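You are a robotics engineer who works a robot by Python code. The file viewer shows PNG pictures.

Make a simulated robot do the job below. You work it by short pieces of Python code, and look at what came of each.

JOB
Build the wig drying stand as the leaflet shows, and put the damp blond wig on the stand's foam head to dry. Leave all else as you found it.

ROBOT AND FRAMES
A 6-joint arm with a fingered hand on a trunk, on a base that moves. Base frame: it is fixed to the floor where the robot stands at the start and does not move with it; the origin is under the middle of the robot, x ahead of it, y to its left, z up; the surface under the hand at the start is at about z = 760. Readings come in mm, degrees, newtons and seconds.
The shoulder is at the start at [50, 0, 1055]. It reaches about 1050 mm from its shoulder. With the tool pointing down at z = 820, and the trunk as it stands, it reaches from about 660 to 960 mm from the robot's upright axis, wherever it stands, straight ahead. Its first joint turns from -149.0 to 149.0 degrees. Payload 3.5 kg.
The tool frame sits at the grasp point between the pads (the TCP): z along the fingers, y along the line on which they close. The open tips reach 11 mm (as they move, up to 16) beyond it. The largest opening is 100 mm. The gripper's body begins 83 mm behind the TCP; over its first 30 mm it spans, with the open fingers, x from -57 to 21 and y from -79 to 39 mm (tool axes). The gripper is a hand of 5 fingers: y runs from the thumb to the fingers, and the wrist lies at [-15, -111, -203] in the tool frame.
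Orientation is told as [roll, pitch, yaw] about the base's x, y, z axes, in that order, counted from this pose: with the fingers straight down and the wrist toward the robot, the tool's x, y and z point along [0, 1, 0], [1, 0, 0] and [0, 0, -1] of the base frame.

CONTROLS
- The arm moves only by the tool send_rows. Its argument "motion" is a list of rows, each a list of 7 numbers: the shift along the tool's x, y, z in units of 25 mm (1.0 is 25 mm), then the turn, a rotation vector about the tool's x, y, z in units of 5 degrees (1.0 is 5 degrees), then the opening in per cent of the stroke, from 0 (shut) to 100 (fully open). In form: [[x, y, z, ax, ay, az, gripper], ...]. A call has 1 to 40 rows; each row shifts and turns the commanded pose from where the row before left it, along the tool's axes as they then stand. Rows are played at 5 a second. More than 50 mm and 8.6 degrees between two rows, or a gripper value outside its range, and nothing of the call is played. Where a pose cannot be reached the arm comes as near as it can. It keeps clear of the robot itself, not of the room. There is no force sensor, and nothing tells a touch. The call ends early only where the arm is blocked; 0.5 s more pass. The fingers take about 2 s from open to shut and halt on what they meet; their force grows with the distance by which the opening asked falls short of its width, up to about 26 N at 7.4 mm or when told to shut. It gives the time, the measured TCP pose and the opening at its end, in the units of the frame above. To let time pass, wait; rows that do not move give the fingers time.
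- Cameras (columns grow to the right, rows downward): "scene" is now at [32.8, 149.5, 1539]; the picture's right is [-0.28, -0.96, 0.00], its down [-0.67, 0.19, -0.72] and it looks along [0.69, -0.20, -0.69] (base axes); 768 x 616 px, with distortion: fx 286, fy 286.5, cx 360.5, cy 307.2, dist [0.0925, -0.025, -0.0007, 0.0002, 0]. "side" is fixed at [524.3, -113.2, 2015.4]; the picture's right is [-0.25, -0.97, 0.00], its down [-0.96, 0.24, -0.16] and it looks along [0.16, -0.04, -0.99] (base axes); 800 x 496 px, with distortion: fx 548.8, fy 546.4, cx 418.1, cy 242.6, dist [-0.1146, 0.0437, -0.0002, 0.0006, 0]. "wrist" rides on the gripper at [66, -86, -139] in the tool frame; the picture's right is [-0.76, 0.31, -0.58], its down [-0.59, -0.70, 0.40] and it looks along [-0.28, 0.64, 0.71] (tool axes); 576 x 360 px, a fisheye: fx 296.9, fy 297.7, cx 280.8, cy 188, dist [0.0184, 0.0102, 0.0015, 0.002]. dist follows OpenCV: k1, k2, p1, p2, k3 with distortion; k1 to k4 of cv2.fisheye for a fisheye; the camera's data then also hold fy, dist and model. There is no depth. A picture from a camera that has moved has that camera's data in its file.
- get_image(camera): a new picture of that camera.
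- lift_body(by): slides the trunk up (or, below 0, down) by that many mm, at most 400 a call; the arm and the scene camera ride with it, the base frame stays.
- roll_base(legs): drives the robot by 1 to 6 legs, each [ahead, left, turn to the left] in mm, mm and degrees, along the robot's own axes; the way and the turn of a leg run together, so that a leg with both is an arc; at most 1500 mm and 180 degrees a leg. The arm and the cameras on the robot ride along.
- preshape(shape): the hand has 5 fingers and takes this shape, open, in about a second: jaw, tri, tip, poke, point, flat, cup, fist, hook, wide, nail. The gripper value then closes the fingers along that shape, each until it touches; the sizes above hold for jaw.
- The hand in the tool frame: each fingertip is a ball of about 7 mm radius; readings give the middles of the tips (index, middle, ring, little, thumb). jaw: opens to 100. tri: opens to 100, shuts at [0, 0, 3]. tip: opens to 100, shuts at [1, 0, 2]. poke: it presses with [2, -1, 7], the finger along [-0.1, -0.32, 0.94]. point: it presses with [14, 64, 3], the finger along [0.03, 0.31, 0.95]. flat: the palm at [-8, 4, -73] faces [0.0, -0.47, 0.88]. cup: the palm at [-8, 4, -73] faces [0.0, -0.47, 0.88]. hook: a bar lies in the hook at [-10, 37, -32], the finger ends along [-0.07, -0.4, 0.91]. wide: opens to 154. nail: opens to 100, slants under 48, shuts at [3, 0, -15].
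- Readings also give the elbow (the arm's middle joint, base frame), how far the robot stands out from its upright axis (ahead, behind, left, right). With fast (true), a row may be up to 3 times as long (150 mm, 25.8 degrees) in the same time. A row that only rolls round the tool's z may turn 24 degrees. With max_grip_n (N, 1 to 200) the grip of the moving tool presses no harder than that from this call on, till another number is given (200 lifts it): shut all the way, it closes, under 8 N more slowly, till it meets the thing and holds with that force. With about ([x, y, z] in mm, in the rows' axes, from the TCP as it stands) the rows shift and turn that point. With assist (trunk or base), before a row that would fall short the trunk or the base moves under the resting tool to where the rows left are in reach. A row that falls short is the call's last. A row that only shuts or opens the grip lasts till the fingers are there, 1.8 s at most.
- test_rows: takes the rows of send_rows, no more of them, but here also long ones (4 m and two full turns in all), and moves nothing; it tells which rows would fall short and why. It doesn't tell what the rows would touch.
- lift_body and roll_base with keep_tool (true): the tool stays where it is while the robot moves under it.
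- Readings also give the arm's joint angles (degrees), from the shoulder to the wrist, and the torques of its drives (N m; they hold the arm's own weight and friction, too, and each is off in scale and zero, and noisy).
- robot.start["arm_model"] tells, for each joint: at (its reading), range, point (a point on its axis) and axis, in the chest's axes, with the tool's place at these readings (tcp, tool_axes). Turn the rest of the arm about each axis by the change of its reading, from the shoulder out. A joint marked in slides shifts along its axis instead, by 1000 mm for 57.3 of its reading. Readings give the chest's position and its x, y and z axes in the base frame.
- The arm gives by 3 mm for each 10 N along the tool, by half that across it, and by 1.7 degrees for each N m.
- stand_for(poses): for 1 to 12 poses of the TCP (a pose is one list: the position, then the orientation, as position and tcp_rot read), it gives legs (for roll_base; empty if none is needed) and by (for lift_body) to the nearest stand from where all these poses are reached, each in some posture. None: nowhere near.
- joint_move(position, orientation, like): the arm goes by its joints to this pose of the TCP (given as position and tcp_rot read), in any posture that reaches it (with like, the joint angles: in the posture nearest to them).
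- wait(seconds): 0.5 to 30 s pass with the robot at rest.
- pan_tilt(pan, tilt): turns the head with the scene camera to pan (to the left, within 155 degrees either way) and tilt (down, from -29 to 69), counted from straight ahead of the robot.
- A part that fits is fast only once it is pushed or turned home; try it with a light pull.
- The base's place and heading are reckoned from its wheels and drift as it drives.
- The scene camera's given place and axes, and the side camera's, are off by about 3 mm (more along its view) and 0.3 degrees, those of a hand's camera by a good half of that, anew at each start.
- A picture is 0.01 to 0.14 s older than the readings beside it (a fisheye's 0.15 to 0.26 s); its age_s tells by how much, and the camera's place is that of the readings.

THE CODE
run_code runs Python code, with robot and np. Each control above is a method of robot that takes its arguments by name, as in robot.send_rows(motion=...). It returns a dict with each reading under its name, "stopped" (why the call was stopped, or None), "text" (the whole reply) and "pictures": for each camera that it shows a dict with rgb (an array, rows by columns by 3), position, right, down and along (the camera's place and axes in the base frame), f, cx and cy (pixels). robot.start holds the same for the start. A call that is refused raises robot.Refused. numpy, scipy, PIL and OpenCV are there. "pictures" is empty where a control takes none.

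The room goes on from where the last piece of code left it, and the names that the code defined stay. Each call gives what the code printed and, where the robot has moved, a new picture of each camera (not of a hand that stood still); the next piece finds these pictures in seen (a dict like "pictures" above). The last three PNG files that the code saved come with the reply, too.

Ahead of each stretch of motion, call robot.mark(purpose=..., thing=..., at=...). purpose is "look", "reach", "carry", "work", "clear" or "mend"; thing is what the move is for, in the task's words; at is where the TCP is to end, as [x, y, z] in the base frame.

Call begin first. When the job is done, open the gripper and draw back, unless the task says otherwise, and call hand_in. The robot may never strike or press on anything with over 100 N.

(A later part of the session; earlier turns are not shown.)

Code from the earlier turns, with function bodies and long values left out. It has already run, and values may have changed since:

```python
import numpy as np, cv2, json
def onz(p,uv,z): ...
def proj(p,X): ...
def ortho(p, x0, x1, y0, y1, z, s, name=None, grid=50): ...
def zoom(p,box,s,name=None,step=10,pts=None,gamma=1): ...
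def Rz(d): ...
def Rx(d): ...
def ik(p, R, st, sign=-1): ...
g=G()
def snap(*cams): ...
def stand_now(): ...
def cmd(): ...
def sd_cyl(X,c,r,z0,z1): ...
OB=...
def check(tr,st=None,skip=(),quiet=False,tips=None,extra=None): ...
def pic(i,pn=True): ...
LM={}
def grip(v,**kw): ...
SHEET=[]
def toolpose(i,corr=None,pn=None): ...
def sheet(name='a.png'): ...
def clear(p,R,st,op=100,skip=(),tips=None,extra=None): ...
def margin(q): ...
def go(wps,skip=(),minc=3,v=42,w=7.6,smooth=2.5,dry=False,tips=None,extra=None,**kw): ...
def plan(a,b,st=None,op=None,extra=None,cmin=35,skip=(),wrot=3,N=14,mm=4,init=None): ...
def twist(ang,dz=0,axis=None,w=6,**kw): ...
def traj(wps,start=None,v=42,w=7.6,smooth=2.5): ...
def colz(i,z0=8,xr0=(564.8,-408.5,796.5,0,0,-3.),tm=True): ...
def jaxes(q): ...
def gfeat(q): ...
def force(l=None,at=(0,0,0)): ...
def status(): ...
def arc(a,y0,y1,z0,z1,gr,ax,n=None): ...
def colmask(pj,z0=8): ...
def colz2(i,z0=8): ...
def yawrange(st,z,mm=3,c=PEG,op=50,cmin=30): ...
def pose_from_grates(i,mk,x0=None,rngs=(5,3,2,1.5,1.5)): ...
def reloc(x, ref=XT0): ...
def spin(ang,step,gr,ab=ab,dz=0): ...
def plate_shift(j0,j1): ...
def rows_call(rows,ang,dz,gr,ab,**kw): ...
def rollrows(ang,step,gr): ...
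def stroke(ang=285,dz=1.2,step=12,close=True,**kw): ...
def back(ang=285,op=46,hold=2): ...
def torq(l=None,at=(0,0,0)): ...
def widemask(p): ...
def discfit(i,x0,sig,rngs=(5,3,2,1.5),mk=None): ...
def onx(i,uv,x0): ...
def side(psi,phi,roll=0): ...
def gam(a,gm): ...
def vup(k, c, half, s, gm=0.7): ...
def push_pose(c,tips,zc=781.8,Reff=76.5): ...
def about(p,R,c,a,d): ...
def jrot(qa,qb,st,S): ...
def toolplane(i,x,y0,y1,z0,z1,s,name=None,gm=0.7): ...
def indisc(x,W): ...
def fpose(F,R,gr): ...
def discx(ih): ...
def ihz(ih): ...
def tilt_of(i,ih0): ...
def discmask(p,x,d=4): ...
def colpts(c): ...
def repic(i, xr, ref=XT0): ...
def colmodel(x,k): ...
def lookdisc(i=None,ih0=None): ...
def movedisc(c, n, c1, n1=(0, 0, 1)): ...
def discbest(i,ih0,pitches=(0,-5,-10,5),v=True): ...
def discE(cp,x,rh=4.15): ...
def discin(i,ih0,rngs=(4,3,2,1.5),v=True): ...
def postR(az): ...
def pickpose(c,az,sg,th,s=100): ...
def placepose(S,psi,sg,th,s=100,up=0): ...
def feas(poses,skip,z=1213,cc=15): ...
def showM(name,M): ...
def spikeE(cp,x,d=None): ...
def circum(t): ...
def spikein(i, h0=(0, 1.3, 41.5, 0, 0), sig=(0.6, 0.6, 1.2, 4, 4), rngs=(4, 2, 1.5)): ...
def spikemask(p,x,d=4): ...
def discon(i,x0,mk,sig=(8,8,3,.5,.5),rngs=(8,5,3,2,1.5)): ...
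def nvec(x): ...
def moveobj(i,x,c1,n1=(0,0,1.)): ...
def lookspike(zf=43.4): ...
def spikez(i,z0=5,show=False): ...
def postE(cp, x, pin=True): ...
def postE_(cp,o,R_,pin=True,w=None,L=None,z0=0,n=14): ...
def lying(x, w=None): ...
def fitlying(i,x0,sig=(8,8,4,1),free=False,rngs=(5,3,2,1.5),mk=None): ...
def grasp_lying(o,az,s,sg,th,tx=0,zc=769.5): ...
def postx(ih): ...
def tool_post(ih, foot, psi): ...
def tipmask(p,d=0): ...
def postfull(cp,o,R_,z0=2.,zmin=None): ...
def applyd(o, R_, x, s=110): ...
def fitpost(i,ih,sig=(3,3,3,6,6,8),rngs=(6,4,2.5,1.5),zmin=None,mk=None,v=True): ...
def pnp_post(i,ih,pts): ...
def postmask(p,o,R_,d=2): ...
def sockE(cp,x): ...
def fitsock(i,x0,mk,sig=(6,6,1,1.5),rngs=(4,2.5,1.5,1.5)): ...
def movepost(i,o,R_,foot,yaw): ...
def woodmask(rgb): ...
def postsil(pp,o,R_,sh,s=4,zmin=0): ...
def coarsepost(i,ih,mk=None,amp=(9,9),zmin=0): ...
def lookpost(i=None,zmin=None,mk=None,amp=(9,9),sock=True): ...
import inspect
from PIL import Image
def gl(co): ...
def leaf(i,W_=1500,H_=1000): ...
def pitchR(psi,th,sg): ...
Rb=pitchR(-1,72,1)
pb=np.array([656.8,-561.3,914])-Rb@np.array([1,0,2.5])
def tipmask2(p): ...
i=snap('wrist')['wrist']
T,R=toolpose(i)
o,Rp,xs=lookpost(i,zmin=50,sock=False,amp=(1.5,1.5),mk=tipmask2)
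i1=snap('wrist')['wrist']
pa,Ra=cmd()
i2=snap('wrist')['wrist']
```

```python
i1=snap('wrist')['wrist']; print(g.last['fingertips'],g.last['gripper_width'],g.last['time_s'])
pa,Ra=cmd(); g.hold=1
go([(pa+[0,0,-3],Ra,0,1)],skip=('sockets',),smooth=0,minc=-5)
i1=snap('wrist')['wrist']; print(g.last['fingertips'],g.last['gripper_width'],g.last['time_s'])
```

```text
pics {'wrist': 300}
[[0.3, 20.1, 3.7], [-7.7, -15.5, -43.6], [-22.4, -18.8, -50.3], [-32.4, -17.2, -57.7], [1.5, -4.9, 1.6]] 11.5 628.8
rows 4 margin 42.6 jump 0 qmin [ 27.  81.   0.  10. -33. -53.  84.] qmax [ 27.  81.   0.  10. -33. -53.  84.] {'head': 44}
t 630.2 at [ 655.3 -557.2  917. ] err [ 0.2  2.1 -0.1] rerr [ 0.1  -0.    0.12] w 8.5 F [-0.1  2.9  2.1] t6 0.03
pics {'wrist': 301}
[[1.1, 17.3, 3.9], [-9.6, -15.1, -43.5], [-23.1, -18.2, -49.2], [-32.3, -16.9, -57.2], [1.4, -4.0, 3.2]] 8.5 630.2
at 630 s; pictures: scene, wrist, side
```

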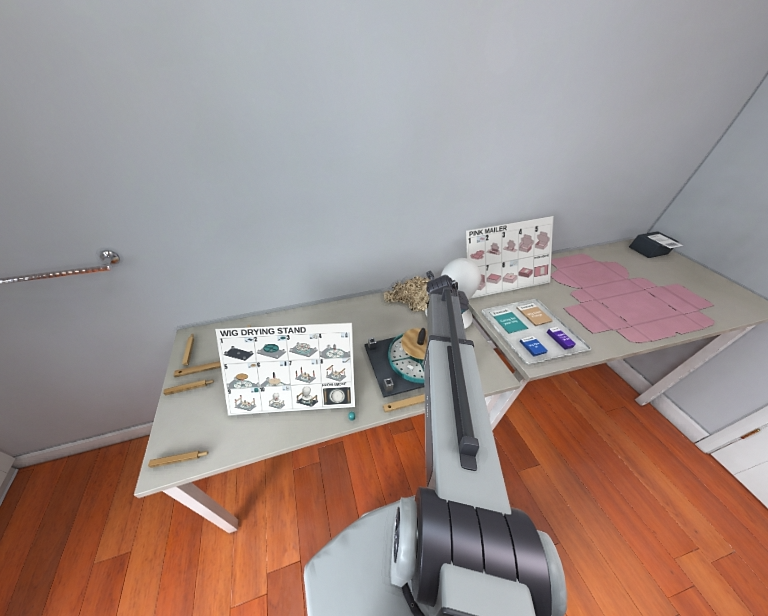

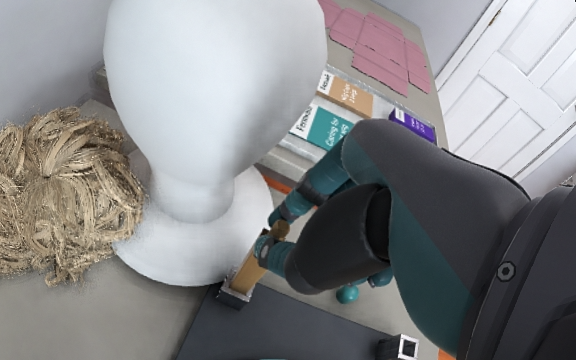

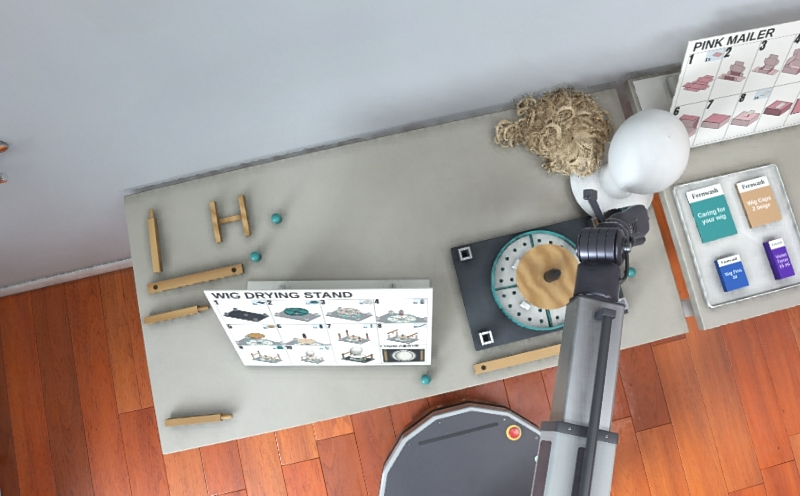

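```python
pa,Ra=cmd(); g.hold=1
go([(pa+[0,0,6],Ra,0,2)],skip=('sockets',),smooth=0,minc=-5)
i2=snap('wrist')['wrist']; print(g.last['fingertips'])
Image.fromarray(np.hstack([zoom(pic(i),(210,195,310,315),7,None,10,gamma=.8) for i in (i1,i2)])).save('a.png')
```

```text
rows 4 margin 42.8 jump 0 qmin [ 27.  81.   0.  10. -33. -53.  83.] qmax [ 27.  81.   0.  10. -33. -53.  84.] {'head': 44}
t 631.0 at [ 654.7 -556.7  922.5] err [-0.4  2.6 -0.6] rerr [ 0.1  -0.    0.12] w 7.7 F [ 1.1  2.9 -1.3] t6 0.05
pics {'wrist': 302}
[[1.1, 17.3, 3.9], [-9.6, -15.1, -43.5], [-23.1, -18.2, -49.2], [-32.3, -16.9, -57.2], [0.5, -4.9, 1.7]]
at 632 s; pictures: scene, wrist, side, a.png
```

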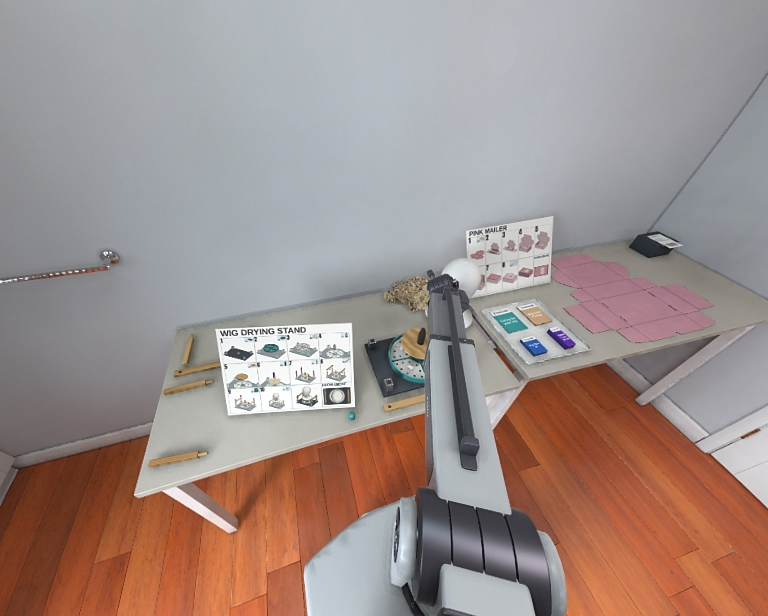

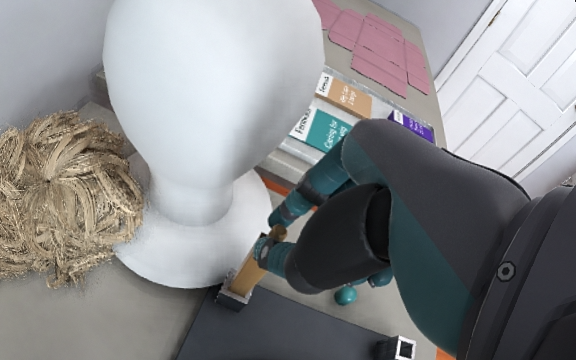

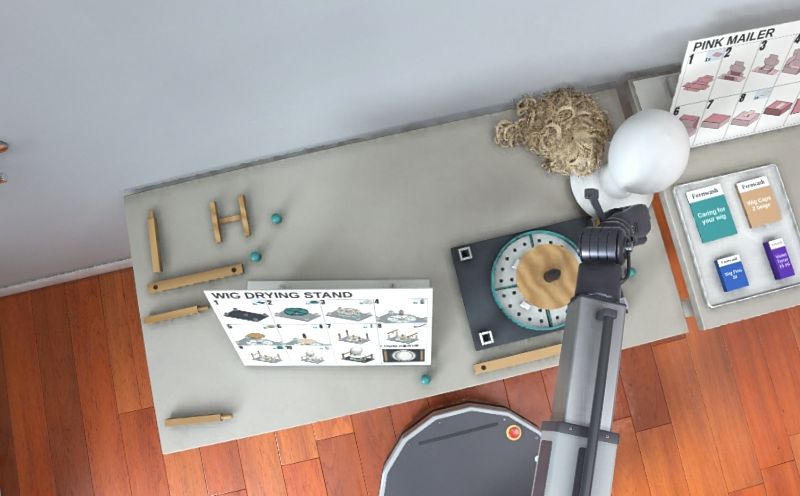

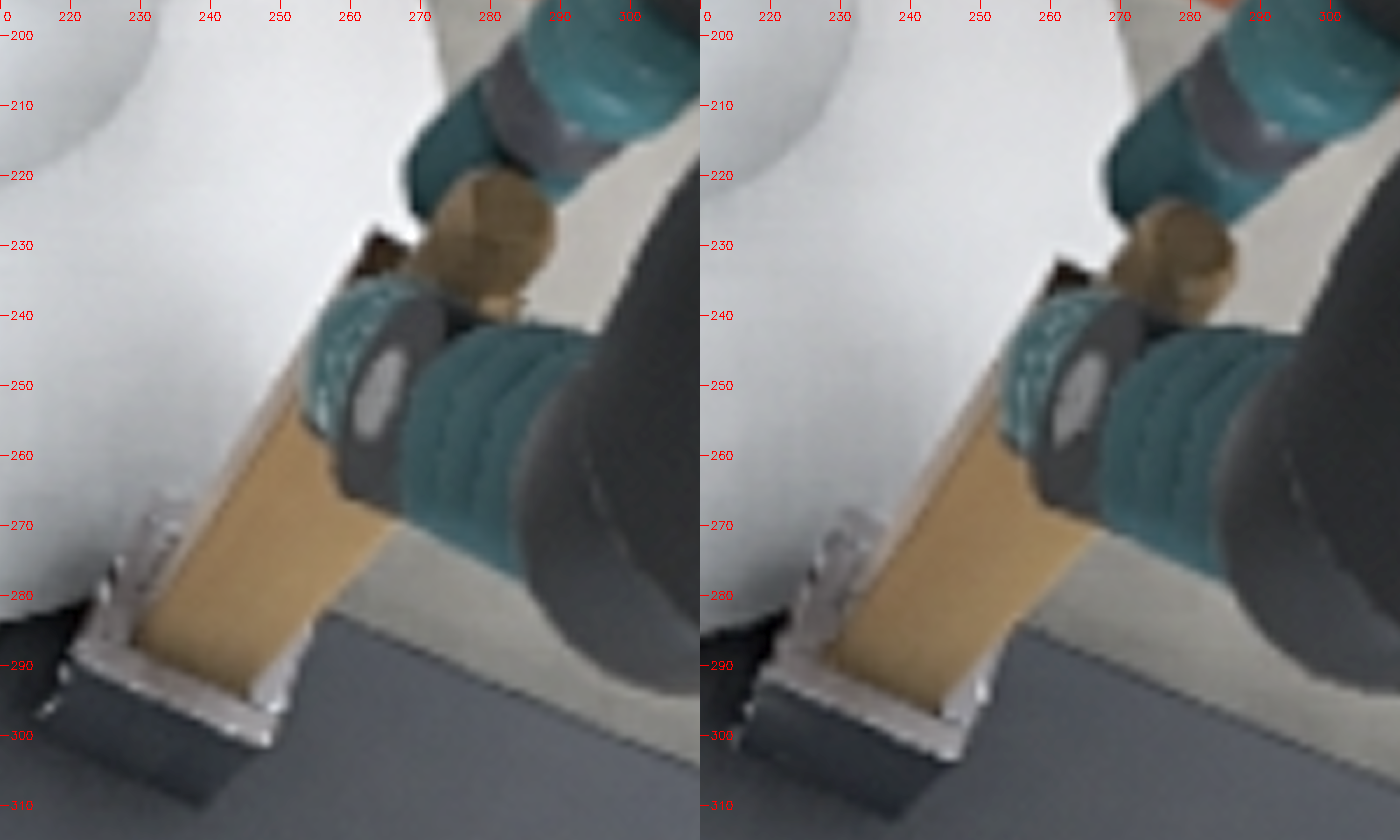

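```python
pa,Ra=cmd(); g.hold=0
pb=pa+[0.3,-2.8,-26]
go([(pa+[0,-1,0],Ra,26),(pb,Ra,26,10)],skip=('sockets',),smooth=0,minc=-5)
i0=snap('wrist')['wrist']
g.hold=0; grip(0,max_grip_n=4)
i1=snap('wrist')['wrist']
print(g.last['fingertips'],g.last['gripper_width'])
Image.fromarray(np.hstack([zoom(pic(i),(210,175,320,305),6,None,10,gamma=.8) for i in (i0,i1)])).save('a.png')
```

```text
rows 5 margin 41.0 jump 1 qmin [ 27.  79.   0.  10. -34. -53.  83.] qmax [ 27.  81.   0.  11. -33. -52.  85.] {'head': 40}
t 638.0 at [ 655.9 -561.3  899.4] err [0.6 0.7 2.3] rerr [ 0.1  -0.    0.02] w 24.5 F [-0.9  0.6  0.7] t6 0.06
pics {'wrist': 303}
t 640.1 at [ 655.5 -560.3  897.3] err [0.1 1.7 0.2] rerr [ 0.1  -0.    0.12] w 20.8 F [-0.3  2.9  0.1] t6 0.04
  tips [[0.7, 16.9, 3.2], [-8.5, -14.9, -42.0], [-23.1, -19.7, -49.0], [-31.9, -16.4, -57.0], [0.2, -12.7, 3.0]]
pics {'wrist': 304}
[[0.7, 16.9, 3.2], [-8.5, -14.9, -42.0], [-23.1, -19.7, -49.0], [-31.9, -16.4, -57.0], [0.2, -12.7, 3.0]] 20.8
at 640 s; pictures: scene, wrist, side, a.png
```

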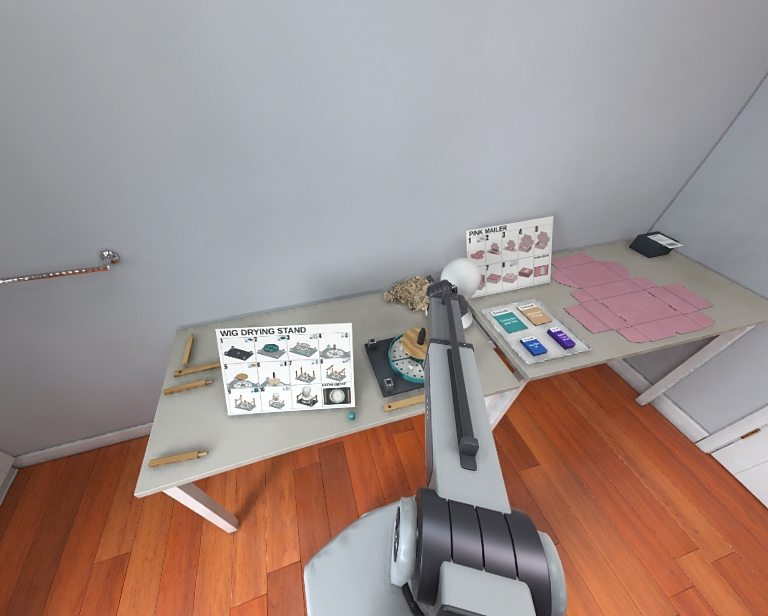

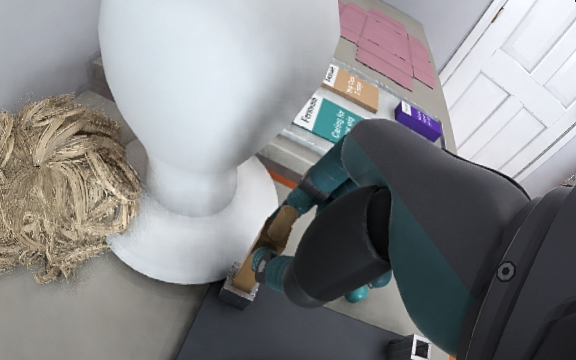

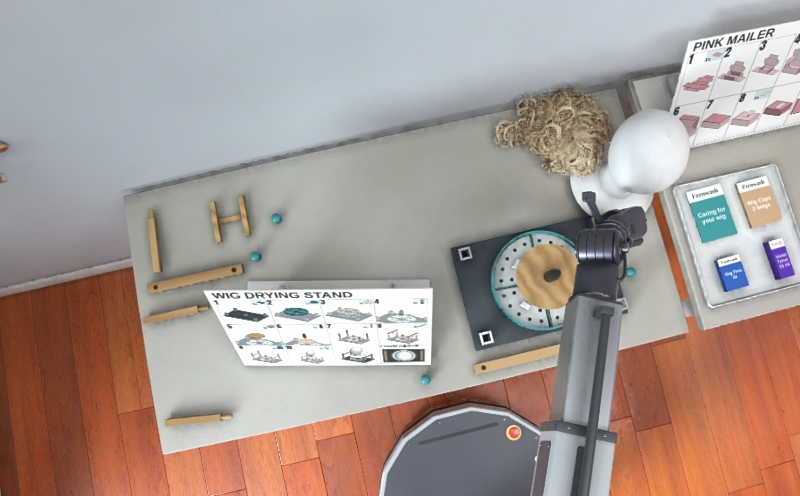

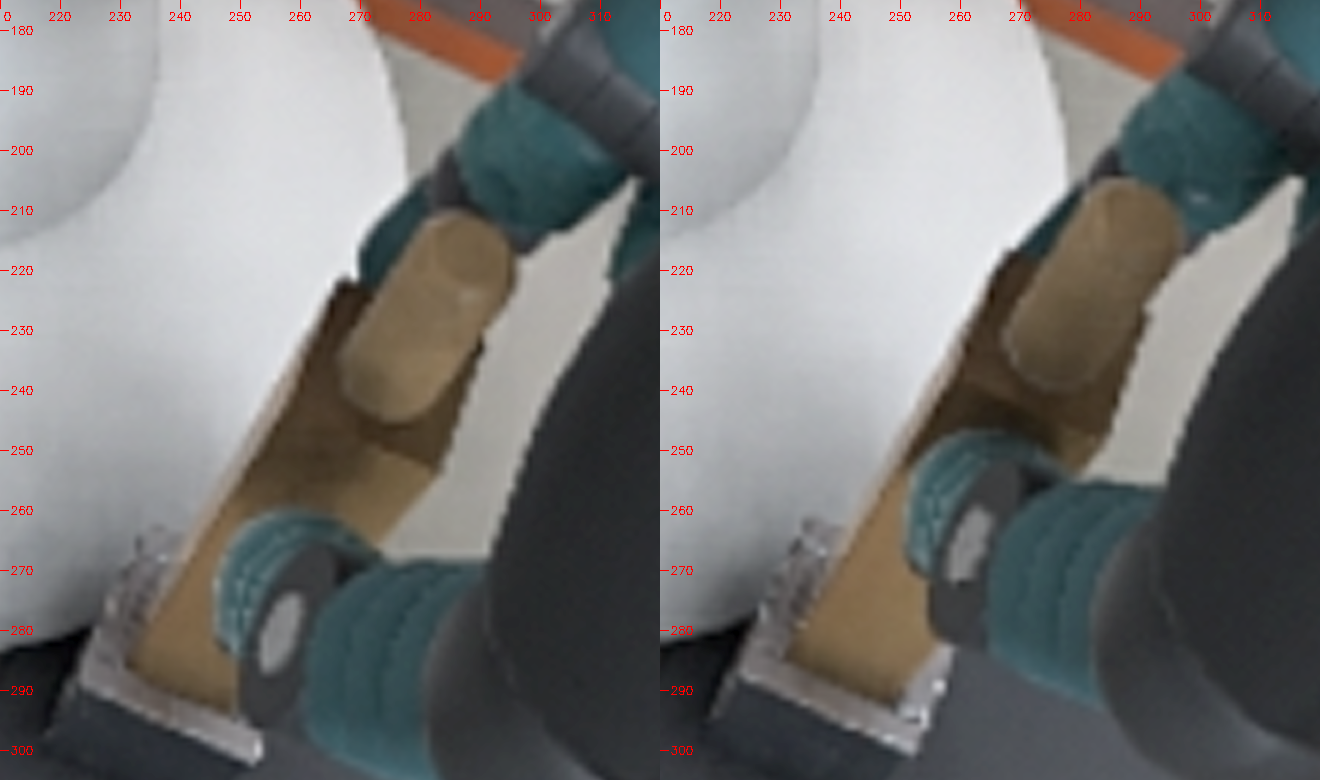

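```python
pa,Ra=cmd(); g.hold=1
go([(pa+[0,2.5,0],Ra,0,2.5),(pa+[0,2.5,6],Ra,0,2)],skip=('sockets',),smooth=0,minc=-5)
i2=snap('wrist')['wrist']; print(g.last['fingertips'])
Image.fromarray(np.hstack([zoom(pic(i),(210,175,320,305),6,None,10,gamma=.8) for i in (i1,i2)])).save('a.png')
for i in (i0,i1,i2):
    T,R=toolpose(i); g.ih0=(R.T@(np.array([657,-561.5,778.5+(3 if i==i2 else 0)])-T),R.T@Rz(-1))
    o,Rp,xs=lookpost(i,zmin=45,sock=False,amp=(1.5,1.5),mk=lambda p:tipmask2(p)*(woodmask(p['rgb'])<.3))
```

```text
rows 5 margin 40.9 jump 0 qmin [ 27.  79.   0.  10. -34. -52.  85.] qmax [ 27.  79.   0.  10. -33. -52.  85.] {'head': 44}
t 641.6 at [ 655.5 -558.2  902.5] err [ 0.1  1.3 -0.6] rerr [ 0.1  -0.    0.12] w 17.1 F [-0.7  0.9  0.8] t6 0.01
pics {'wrist': 305}
[[-0.6, 17.9, 3.6], [-8.0, -14.7, -42.3], [-23.0, -19.4, -51.0], [-31.7, -16.5, -57.6], [0.5, -9.4, 2.6]]
coarse [-1.   1.  -4.   3.3  0.1 -6. ] 683
303 post foot [ 655.56 -559.97  778.21] lean [0.45 0.34] yaw -6.7 n 59 rms 0.59 d [ 0.3  1.   3.6 -3.6  0.1  0.3] sd [0.09 0.77 1.75 2.74 0.16 0.44] tips in post [[2.7, -22.0, 118.0], [-1.2, 18.2, 118.2]]
foot - socket [ -1.44   1.53 -37.79]
coarse [-0.5  1.   0.5  2.6  0.5 -5. ] 635
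304 post foot [ 658.69 -557.2   779.34] lean [-0.59 -2.3 ] yaw 1.7 n 28 rms 0.31 d [ 1.2 -1.3  0.3 -0.2 -0.9  7.7] sd [0.17 0.57 0.81 1.2  0.35 1.36] tips in post [[-1.1, -15.4, 115.8], [-0.3, 14.2, 114.7]]
foot - socket [  1.69   4.3  -36.66]
coarse [ 0.   0.5  0.   3.3  0.8 -4. ] 635
305 post foot [ 656.09 -562.13  781.95] lean [0.45 0.14] yaw -5.9 n 46 rms 0.54 d [ 0.1 -1.3  0.5 -3.4 -0.5 -0.9] sd [0.1  0.53 0.98 0.99 0.19 0.51] tips in post [[0.2, -14.3, 116.9], [-1.4, 12.9, 118.3]]
foot - socket [ -0.91  -0.63 -34.05]
at 642 s; pictures: scene, wrist, side, a.png, b.png
```

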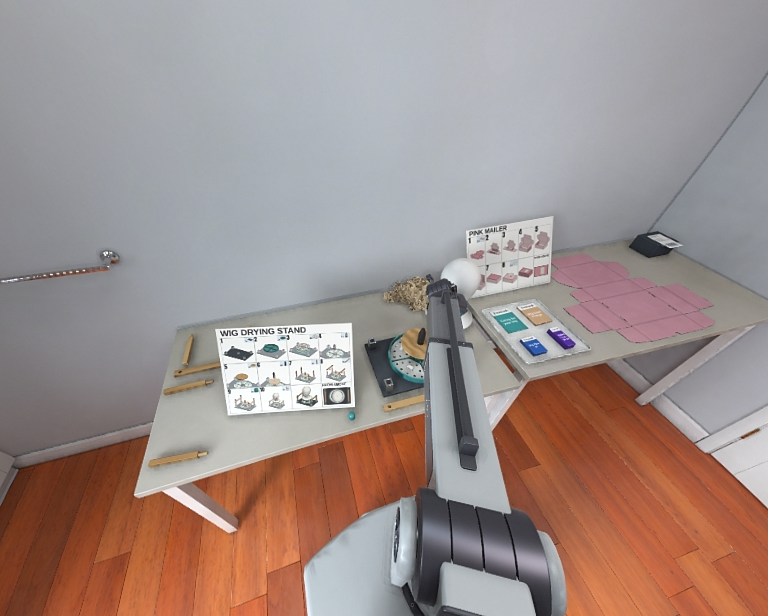

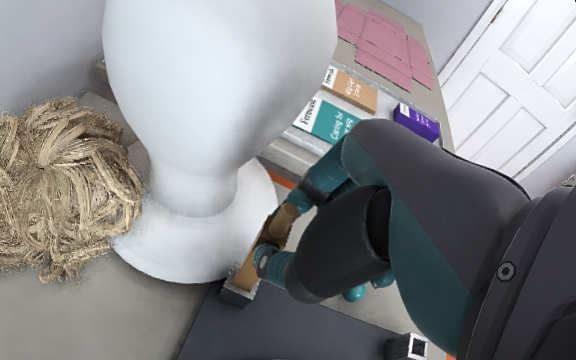

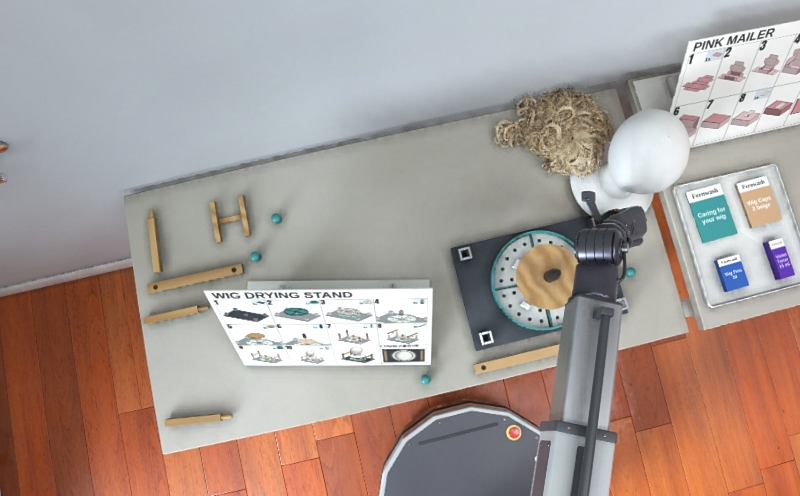

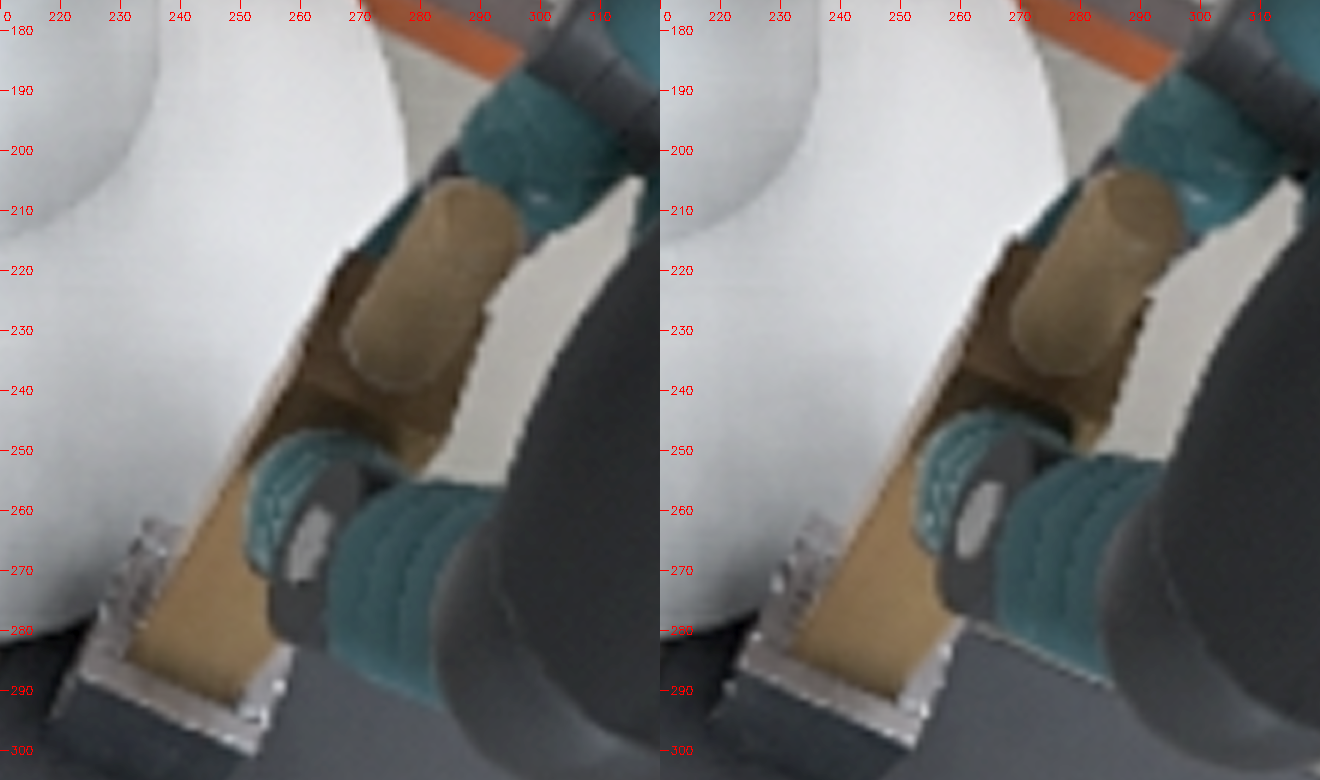

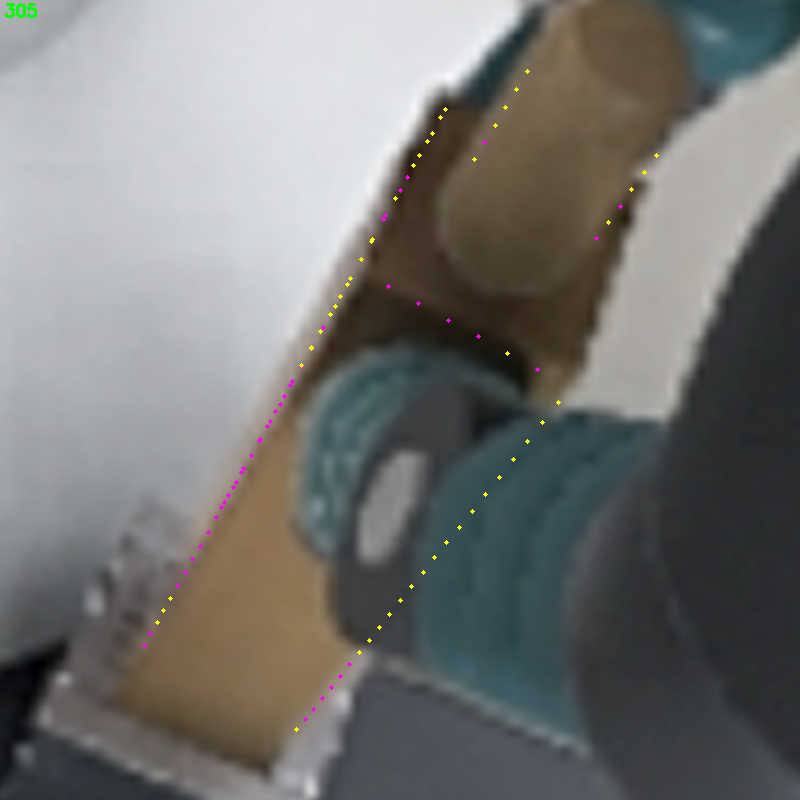

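```python
isd=snap('side')['side']; ps_=pic(isd)
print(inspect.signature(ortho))
ortho(ps_,380,1000,100,520,769,2.2,'a.png',20)
SHEET.clear()
nom=np.zeros(ps_['rgb'].shape[:2],np.uint8)
for nm,u in dict(P4b=(166,422),P4p=(232,416),P3b=(145,321),P3p=(207,308),P2b=(157,272),P2p=(151,208)).items(): print(nm,onz(ps_,u,769).round(1))
```

```text
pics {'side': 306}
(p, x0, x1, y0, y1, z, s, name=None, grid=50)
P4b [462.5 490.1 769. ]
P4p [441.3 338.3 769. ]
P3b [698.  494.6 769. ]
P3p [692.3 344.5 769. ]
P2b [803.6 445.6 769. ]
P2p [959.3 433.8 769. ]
at 642 s; pictures: a.png
```

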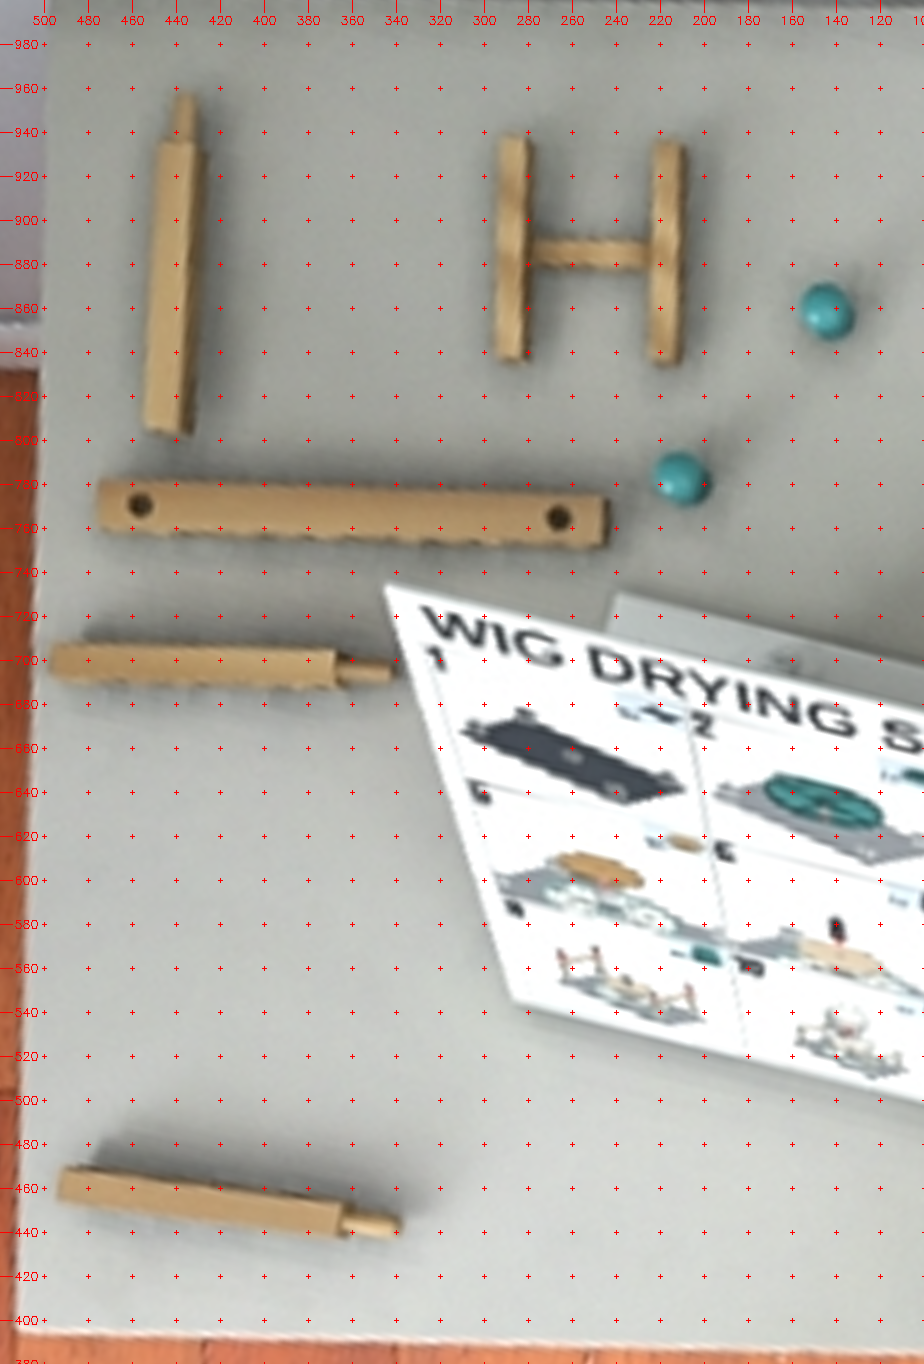

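```python
T,R=toolpose(283); base_=(R.T@(np.array([658,-565,817.])-T),R.T@(Rx(-1.8)@Rz(1)))
for PW,PL,PH in [(15.8,127,22),(16,128,24),(16,129,24),(16,130,24),(16,131,24)]:
    SHEET.clear(); h=coarsepost(283,base_,amp=(0,0)); o,Rp,h=fitpost(283,h,rngs=(2,1.5,1.5,1.5),sig=(2,2,2,2,2,4))
sheet('b.png')
```

```text
coarse [1. 0. 1. 0. 0. 1.] 1280
283 post foot [ 657.52 -564.25  819.36] lean [0.22 2.  ] yaw 1.3 n 54 rms 0.40 d [-1.   1.1  1.4 -0.2  0.2 -0.7] sd [0.33 0.44 0.68 0.14 0.15 0.51] tips in post [[-1.6, -10.8, 84.0], [-1.1, 10.0, 83.3]]
coarse [ 1.  -0.5 -1.  -0.7 -0.4  8. ] 1306
283 post foot [ 658.05 -565.16  817.16] lean [0.34 1.96] yaw 1.6 n 55 rms 0.48 d [-0.1  0.3  1.2  0.6  0.7 -7.4] sd [0.28 0.47 0.7  0.15 0.15 0.51] tips in post [[-2.3, -9.9, 86.3], [-1.7, 10.9, 85.5]]
coarse [ 1.  0. -2.  0.  0.  8.] 1287
283 post foot [ 658.35 -565.51  816.26] lean [0.19 2.12] yaw 1.6 n 55 rms 0.47 d [-0.3  0.2  1.2 -0.3  0.2 -7.4] sd [0.28 0.48 0.69 0.15 0.14 0.51] tips in post [[-2.4, -9.8, 87.1], [-1.8, 11.0, 86.5]]
coarse [ 1.  -0.5 -3.  -0.4  0.  11. ] 1296
283 post foot [ 658.63 -565.83  815.31] lean [0.04 2.28] yaw 1.7 n 55 rms 0.47 d [ -0.2   0.5   1.3  -0.1   0.1 -10.3] sd [0.25 0.49 0.7  0.16 0.14 0.5 ] tips in post [[-2.5, -9.7, 88.1], [-1.8, 11.0, 87.4]]
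coarse [ 1.  0. -4.  0.  0.  8.] 1276
283 post foot [ 658.92 -566.19  814.44] lean [-0.1   2.42] yaw 1.5 n 56 rms 0.44 d [-0.2  0.1  1.4 -0.6 -0.  -7.5] sd [0.27 0.47 0.69 0.15 0.14 0.5 ] tips in post [[-2.5, -9.6, 88.9], [-1.9, 11.1, 88.4]]
at 642 s; pictures: b.png
```

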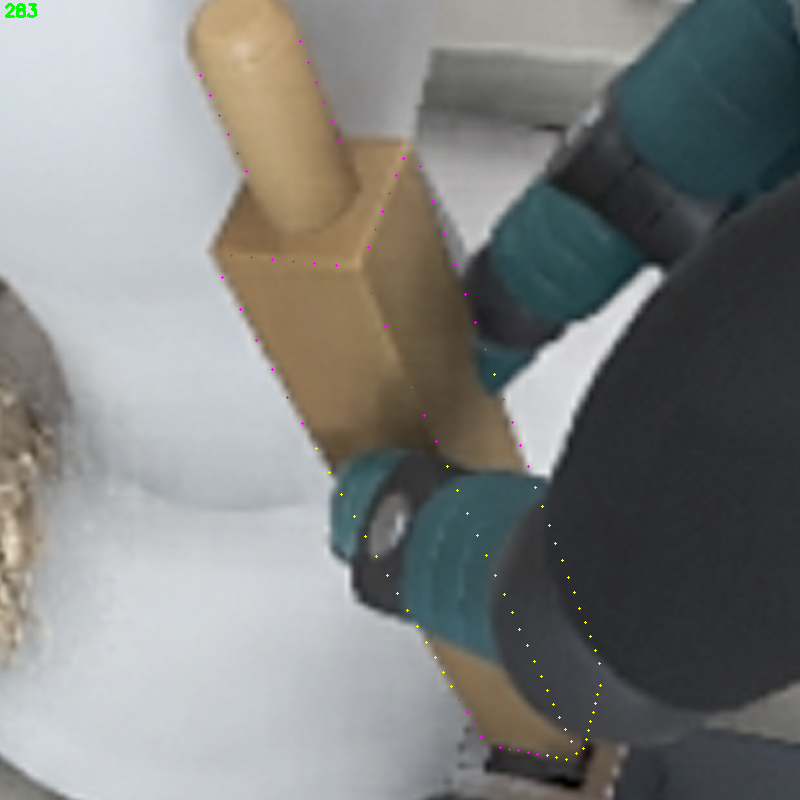

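```python
PW,PL,PH=16.,129.5,24.
print(LM)
def addpost(n,c): OB['post'+n]=lambda X,c=tuple(c):np.minimum(sd_cyl(X,c,10.5,775,905),sd_cyl(X,c,5,905,929))
addpost('BR',(657,-561.5))
SHEET.clear()
x4=fitlying(isd,[463,493,-97.8,761],rngs=(2,1.5,1.5),mk=nom); x3=fitlying(isd,[698,496,-92,761],rngs=(2,1.5,1.5),mk=nom); x2=fitlying(isd,[804,444,-3.5,761],rngs=(2,1.5,1.5),mk=nom)
st=stand_now()
for th in (35,40,45,50):
    gp=grasp_lying(x4,x4[2],100,-1,th,zc=769.8); pl=placepose(LM['BL'] if isinstance(LM,dict) and 'BL' in LM else (664.1,-254.5),-1,-1,th,100,0)
    for nm,P_ in (('pick',gp),('place',pl),('hover',(pl[0]+[0,0,48],pl[1]))):
        q=ik(*P_,st)[0]; print(th,nm,P_[0].round(),np.round(q).tolist(),round(margin(q),1),{k:round(v) for k,v in clear(*P_,st,30).items() if v<50})
```

```text
{'q1_0': array([848.8 , -95.97, 765.99]), 'q1_1': array([ 841.63, -121.27,  765.99]), 'q1_2': array([ 827.22, -143.56,  765.96]), 'q1_3': array([ 806.94, -160.59,  765.96]), 'q1_4': array([ 782.51, -171.11,  765.91]), 'q1_5': array([ 778.62, -147.38,  765.95]), 'q1_6': array([ 779.92, -120.96,  765.96]), 'q1_7': array([798.82, -99.53, 765.97]), 'q1_8': array([824.86, -95.08, 765.97]), 'q2_0': array([889.07,  32.87, 766.02]), 'q2_1': array([862.35,  30.68, 766.02]), 'q2_2': array([836.53,  36.24, 766.02]), 'q2_3': array([813.33,  48.86, 766.02]), 'q2_4': array([795.01,  68.07, 766.01]), 'q2_5': array([815.84,  80.  , 766.01]), 'q2_6': array([840.89,  88.25, 766.01]), 'q2_7': array([867.57,  78.39, 766.02]), 'q2_8': array([881.19,  55.67, 766.02]), 'q3_0': array([857.36, 394.22, 765.87]), 'q3_1': array([867.12, 418.69, 765.84]), 'q3_2': array([883.67, 439.49, 765.85]), 'q3_3': array([905.46, 454.63, 765.85]), 'q3_4': array([931.1 , 462.58, 765.88]), 'q3_5': array([932.29, 438.35, 765.86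]), 'q3_6': array([928.58, 412.29, 765.86]), 'q3_7': array([907.48, 392.88, 765.84]), 'q3_8': array([881.23, 390.87, 765.84]), 'q4_0': array([541.19, 436.3 , 765.95]), 'q4_1': array([560.23, 417.71, 765.94]), 'q4_2': array([572.9 , 394.41, 765.93]), 'q4_3': array([577.98, 368.18, 765.92]), 'q4_4': array([575.5 , 341.91, 765.94]), 'q4_5': array([553.05, 349.9 , 765.94]), 'q4_6': array([530.24, 363.74, 765.94]), 'q4_7': array([520.36, 390.59, 765.95]), 'q4_8': array([528.93, 415.45, 765.95]), 'r2_0': array([770.07, 454.91, 771.85]), 'r2_1': array([763.97, 265.23, 771.73]), 'r1_0': array([ 410.24, -232.48,  771.67]), 'r1_1': array([ 405.9 , -422.17,  771.76]), 'dh_0': array([886.16, 251.48, 779.88]), 'BL.a': array([ 680.83, -245.88,  811.67]), 'BL.b': array([ 680.4 , -271.98,  811.66]), 'BL.c': array([ 653.83, -271.35,  811.49]), 'BL.d': array([ 653.65, -245.02,  813.13]), 'FL.a': array([ 489.6 , -242.47,  799.68]), 'FL.b': array([ 489.76, -268.51,  812.06]), 'FL.c': array([ 463.05, -268.36,  808.06]), 'FL.d': array([ 463.51, -241.11,  810.7 ]), 'PG.a': array([ 581.24, -400.53,  793.93]), 'PG.b': array([ 579.63, -424.5 ,  799.81]), 'PG.c': array([ 557.48, -423.77,  796.65]), 'PG.d': array([ 557.4 , -399.79,  794.61]), 'FR.a': array([ 484.91, -551.65,  815.83]), 'FR.b': array([ 484.63, -577.76,  815.89]), 'FR.c': array([ 457.57, -576.85,  815.9 ]), 'FR.d': array([ 457.94, -551.53,  815.85]), 'HB.a': array([ 867.25, -313.8 ,  774.95]), 'HB.b': array([ 864.53, -345.69,  778.59]), 'HB.c': array([ 831.74, -345.61,  777.64]), 'HB.d': array([ 833.53, -313.39,  775.51]), 'BL': array([ 664.13, -254.54,  815.95]), 'FL': array([ 474.29, -251.34,  815.96]), 'FR': array([ 468.47, -561.  ,  816.08]), 'PG': array([ 564.94, -407.95,  799.92]), 'HB': array([ 843.77, -324.8 ,  781.93]), 'BR':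 array([ 658.7 , -564.25,  816.02]), 'LTR': array([ 593.41, -156.39, 1023.07]), 'LTL': array([ 685.76,  247.12, 1030.66])}
306 post [462.21 490.48 -97.68 760.56] n 47 rms 0.54 [0.31 0.62 0.24 1.12]
306 post [699.34 500.97 -91.66 761.31] n 48 rms 0.38 [0.53 0.58 0.35 1.05]
306 post [805.14 443.32  -2.84 760.36] n 48 rms 0.37 [0.48 0.71 0.33 1.28]
35 pick [449. 389. 772.] [-53.0, 62.0, 0.0, 7.0, -50.0, -23.0, 113.0] 24.2 {'table': 2}
35 place [ 659. -254.  877.] [23.0, 69.0, 0.0, 6.0, 70.0, -58.0, -166.0] 5.8 {'column': 19, 'spk2': 45}
35 hover [ 659. -254.  925.] [23.0, 74.0, 0.0, 5.0, 68.0, -60.0, -161.0] 10.8 {}
40 pick [449. 389. 772.] [-53.0, 61.0, 0.0, 7.0, -58.0, -18.0, 123.0] 22.7 {'table': 2}
40 place [ 660. -254.  877.] [22.0, 71.0, 0.0, 6.0, 65.0, -60.0, -159.0] 13.1 {'column': 30, 'spk2': 48}
40 hover [ 660. -254.  925.] [22.0, 75.0, 0.0, 5.0, 63.0, -62.0, -154.0] 17.7 {}
45 pick [448. 389. 772.] [-52.0, 59.0, 0.0, 7.0, -71.0, -14.0, 139.0] 21.1 {'table': 2}
45 place [ 660. -254.  877.] [22.0, 72.0, 0.0, 7.0, 60.0, -62.0, -152.0] 19.9 {'column': 42}
45 hover [ 660. -254.  925.] [22.0, 77.0, 0.0, 6.0, 58.0, -64.0, -148.0] 24.2 {}
50 pick [448. 388. 772.] [-51.0, 57.0, 0.0, 7.0, -95.0, -12.0, 165.0] 7.2 {'table': 2}
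50 place [ 660. -254.  878.] [21.0, 74.0, 0.0, 7.0, 56.0, -64.0, -146.0] 26.3 {}
50 hover [ 660. -254.  926.] [21.0, 78.0, 0.0, 6.0, 54.0, -67.0, -142.0] 30.3 {}
at 642 s; pictures: none, as the robot has not moved
```

```python
pa,Ra=cmd(); th=40
gp=grasp_lying(x4,x4[2],102,-1,th,zc=769.8); hv=(gp[0]+np.array([0,-12,42]),gp[1])
up=(pa+[-3,-1.5,48],Ra)
pth=plan(up,hv,op=36,cmin=45,skip=('sockets',))
g.hold=2
wps=[(pa+[0,-1.5,-6.5],Ra,30),(up[0],Ra,36,25)]+[(p_,R_,36) for p_,R_ in pth]
tr=go(wps,dry=True,skip=('postBR',))
print([ (np.round(t[0]).astype(int).tolist()) for t in tr[::3]])
print([np.round(ik(t[0],t[1],stand_now())[0][4:]).astype(int).tolist() for t in tr[::2]])
check(tr[6:]);
```

```text
plan cost 3.2 viol 0.3 [-19.  15. 110.  -8. -40.  11.  15.  45. -29. -19.  31.  -3. -10.  -1.  -4.]
rows 35 margin 4.1 jump 11 qmin [-52.  64.   0.   1. -50. -88.  66.] qmax [ 27.  93.   0.  10. -11. -20. 114.] {'table': 44, 'leaflet': 36, 'head': 41, 'struts': 45, 'spk2': 45}
[[655, -560, 902], [655, -561, 913], [644, -509, 952], [616, -391, 965], [569, -285, 1003], [527, -174, 1025], [512, -55, 1005], [508, 61, 966], [506, 173, 918], [497, 283, 865], [462, 363, 822], [448, 375, 814]]
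[[-33, -52, 85], [-33, -52, 85], [-33, -54, 83], [-39, -58, 85], [-47, -64, 86], [-50, -72, 82], [-47, -80, 74], [-40, -85, 67], [-31, -88, 66], [-24, -86, 68], [-18, -81, 72], [-14, -74, 76], [-12, -64, 79], [-12, -53, 82], [-16, -39, 87], [-35, -24, 101], [-49, -20, 114], [-49, -20, 114]]
rows 29 margin 4.1 jump 11 qmin [-52.  64.   0.   1. -50. -88.  66.] qmax [ 22.  93.   0.   8. -11. -20. 114.] {'table': 44, 'leaflet': 36, 'struts': 45, 'spk2': 45, 'postBR': 25}
at 642 s; pictures: none, as the robot has not moved
```

```python
robot.mark(purpose='clear',thing='wooden post in the back right socket',at=list(map(float,up[0])))
g.hold=0
go([(pa+[0,-1,-7.5],Ra,0,4),(pa+[0,-2,-7.5],Ra,30)],skip=('postBR','sockets'),smooth=0,max_grip_n=9)
robot.mark(purpose='reach',thing='second wooden post',at=list(map(float,gp[0])))
g.hold=2
go([(up[0],Ra,36,25)]+[(p_,R_,36) for p_,R_ in pth],skip=('postBR',))
i=snap('wrist')['wrist']; SHEET.clear()
zoom(pic(i),(100,60,420,360),3,'a.png',20,pts=proj(pic(i),lying(x4)[0]+np.array([[a_*8,b_*8,s_] for a_ in (1,-1) for b_ in (1,-1) for s_ in (0,PL)])@lying(x4)[1].T));
```

```text
rows 5 margin 40.8 jump 0 qmin [ 27.  79.   0.  10. -34. -52.  85.] qmax [ 27.  79.   0.  11. -34. -51.  85.] {'head': 41}
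t 644.7 at [ 655.  -558.3  894.6] err [-0.4  3.3 -1. ] rerr [ 0.1  -0.    0.12] w 27.8 F [-0.3  0.2  0.4] t6 0.02
rows 33 margin 4.1 jump 11 qmin [-52.  64.   0.   1. -50. -88.  66.] qmax [ 27.  93.   0.  10. -11. -20. 114.] {'table': 44, 'leaflet': 37, 'head': 40, 'struts': 46, 'spk2': 44}
t 652.5 at [448.1 376.2 816.1] err [-0.2  1.3  2. ] rerr [-0.07  0.21  0.09] w 30.5 F [-0.8  0.1 -0.8] t6 0.02
pics {'wrist': 307}
at 653 s; pictures: scene, wrist, side, a.png
```

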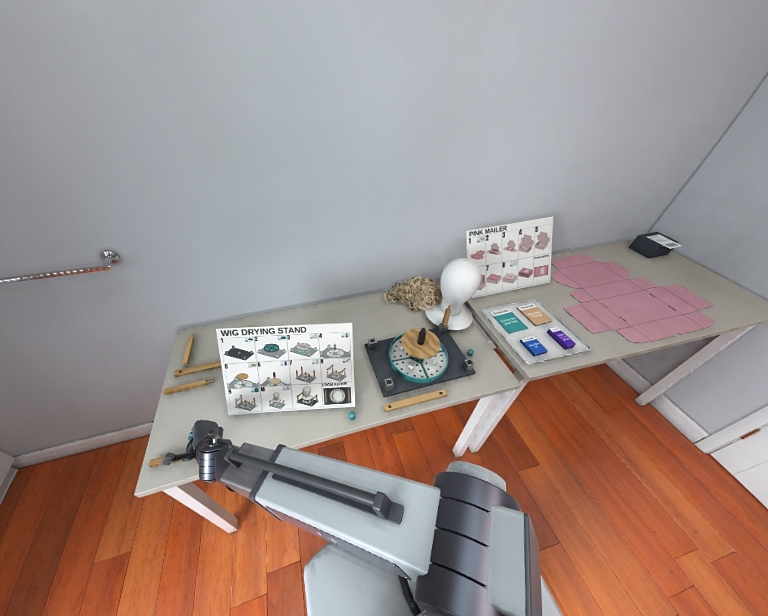

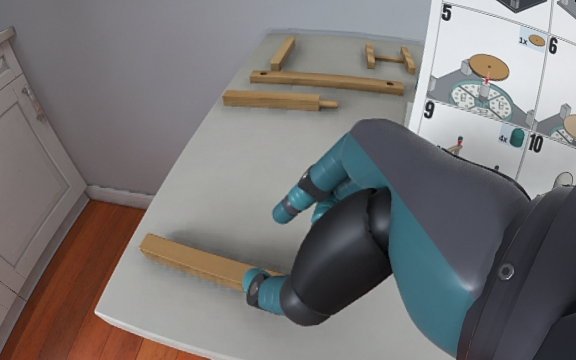

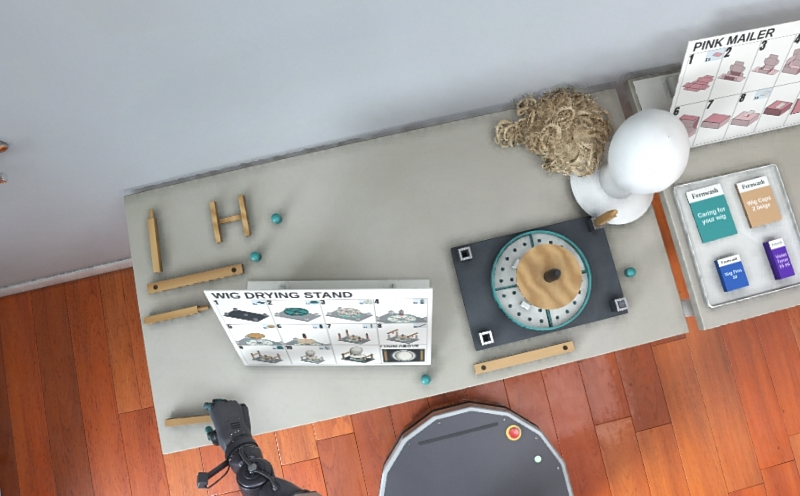

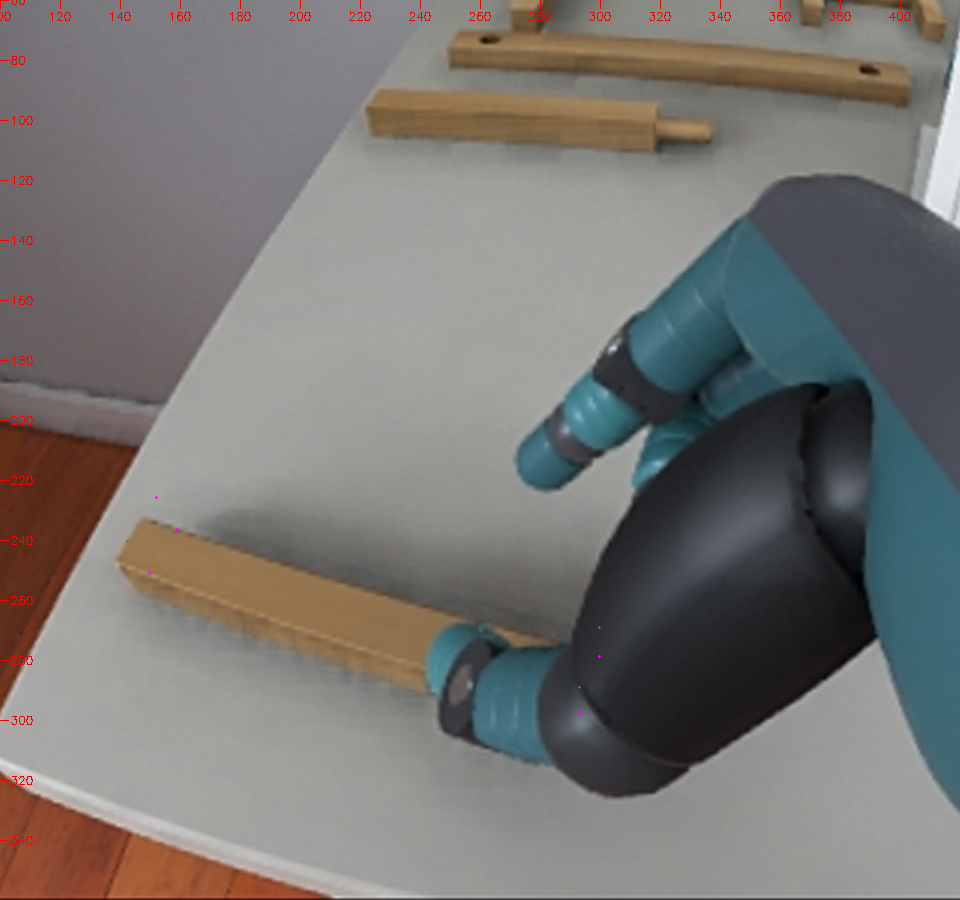

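```python
pp=pic(i); c1_=onz(pp,(148.5,232.5),776.5); c2_=onz(pp,(139,247),776.5); e_=onz(pp,(230,281.5),776.5); print(c1_,c2_,e_,np.degrees(np.arctan2(*(e_-c2_)[[1,0]])))
def openmask(p):
    m=tipmask2(p)*(woodmask(p['rgb'])<.3); m=m.astype(np.uint8); return cv2.dilate(m,np.ones((5,5),np.uint8))
SHEET.clear(); c_=(c1_+c2_)/2
y4=fitlying(i,[c_[0],c_[1],np.degrees(np.arctan2(*(e_-c2_)[[1,0]])),760.5],mk=openmask(pp),rngs=(3,2,1.5))
u_=onz(pp,(224,90),776.5); print(u_)
y3=fitlying(i,[x3[0]-5,x3[1]+9,-91,760.5],mk=openmask(pp),free=True)
sheet('b.png'); zoom(pp,(130,222,180,272),16,'a.png',10)
```

```text
[462.96 489.52 776.5 ] [447.76 491.63 776.5 ] [435.01 407.76 776.5 ] -98.64476183119861
307 post [455.9  492.38 -97.74 759.43] n 32 rms 0.28 [0.7  1.06 0.17 1.36]
[698.71 499.09 776.5 ]
307 post [691.81 511.11 -91.57 760.37  16.17 127.88] n 31 rms 0.23 [1.69 1.44 0.43 0.98 0.22 1.87]
at 653 s; pictures: b.png, a.png
```

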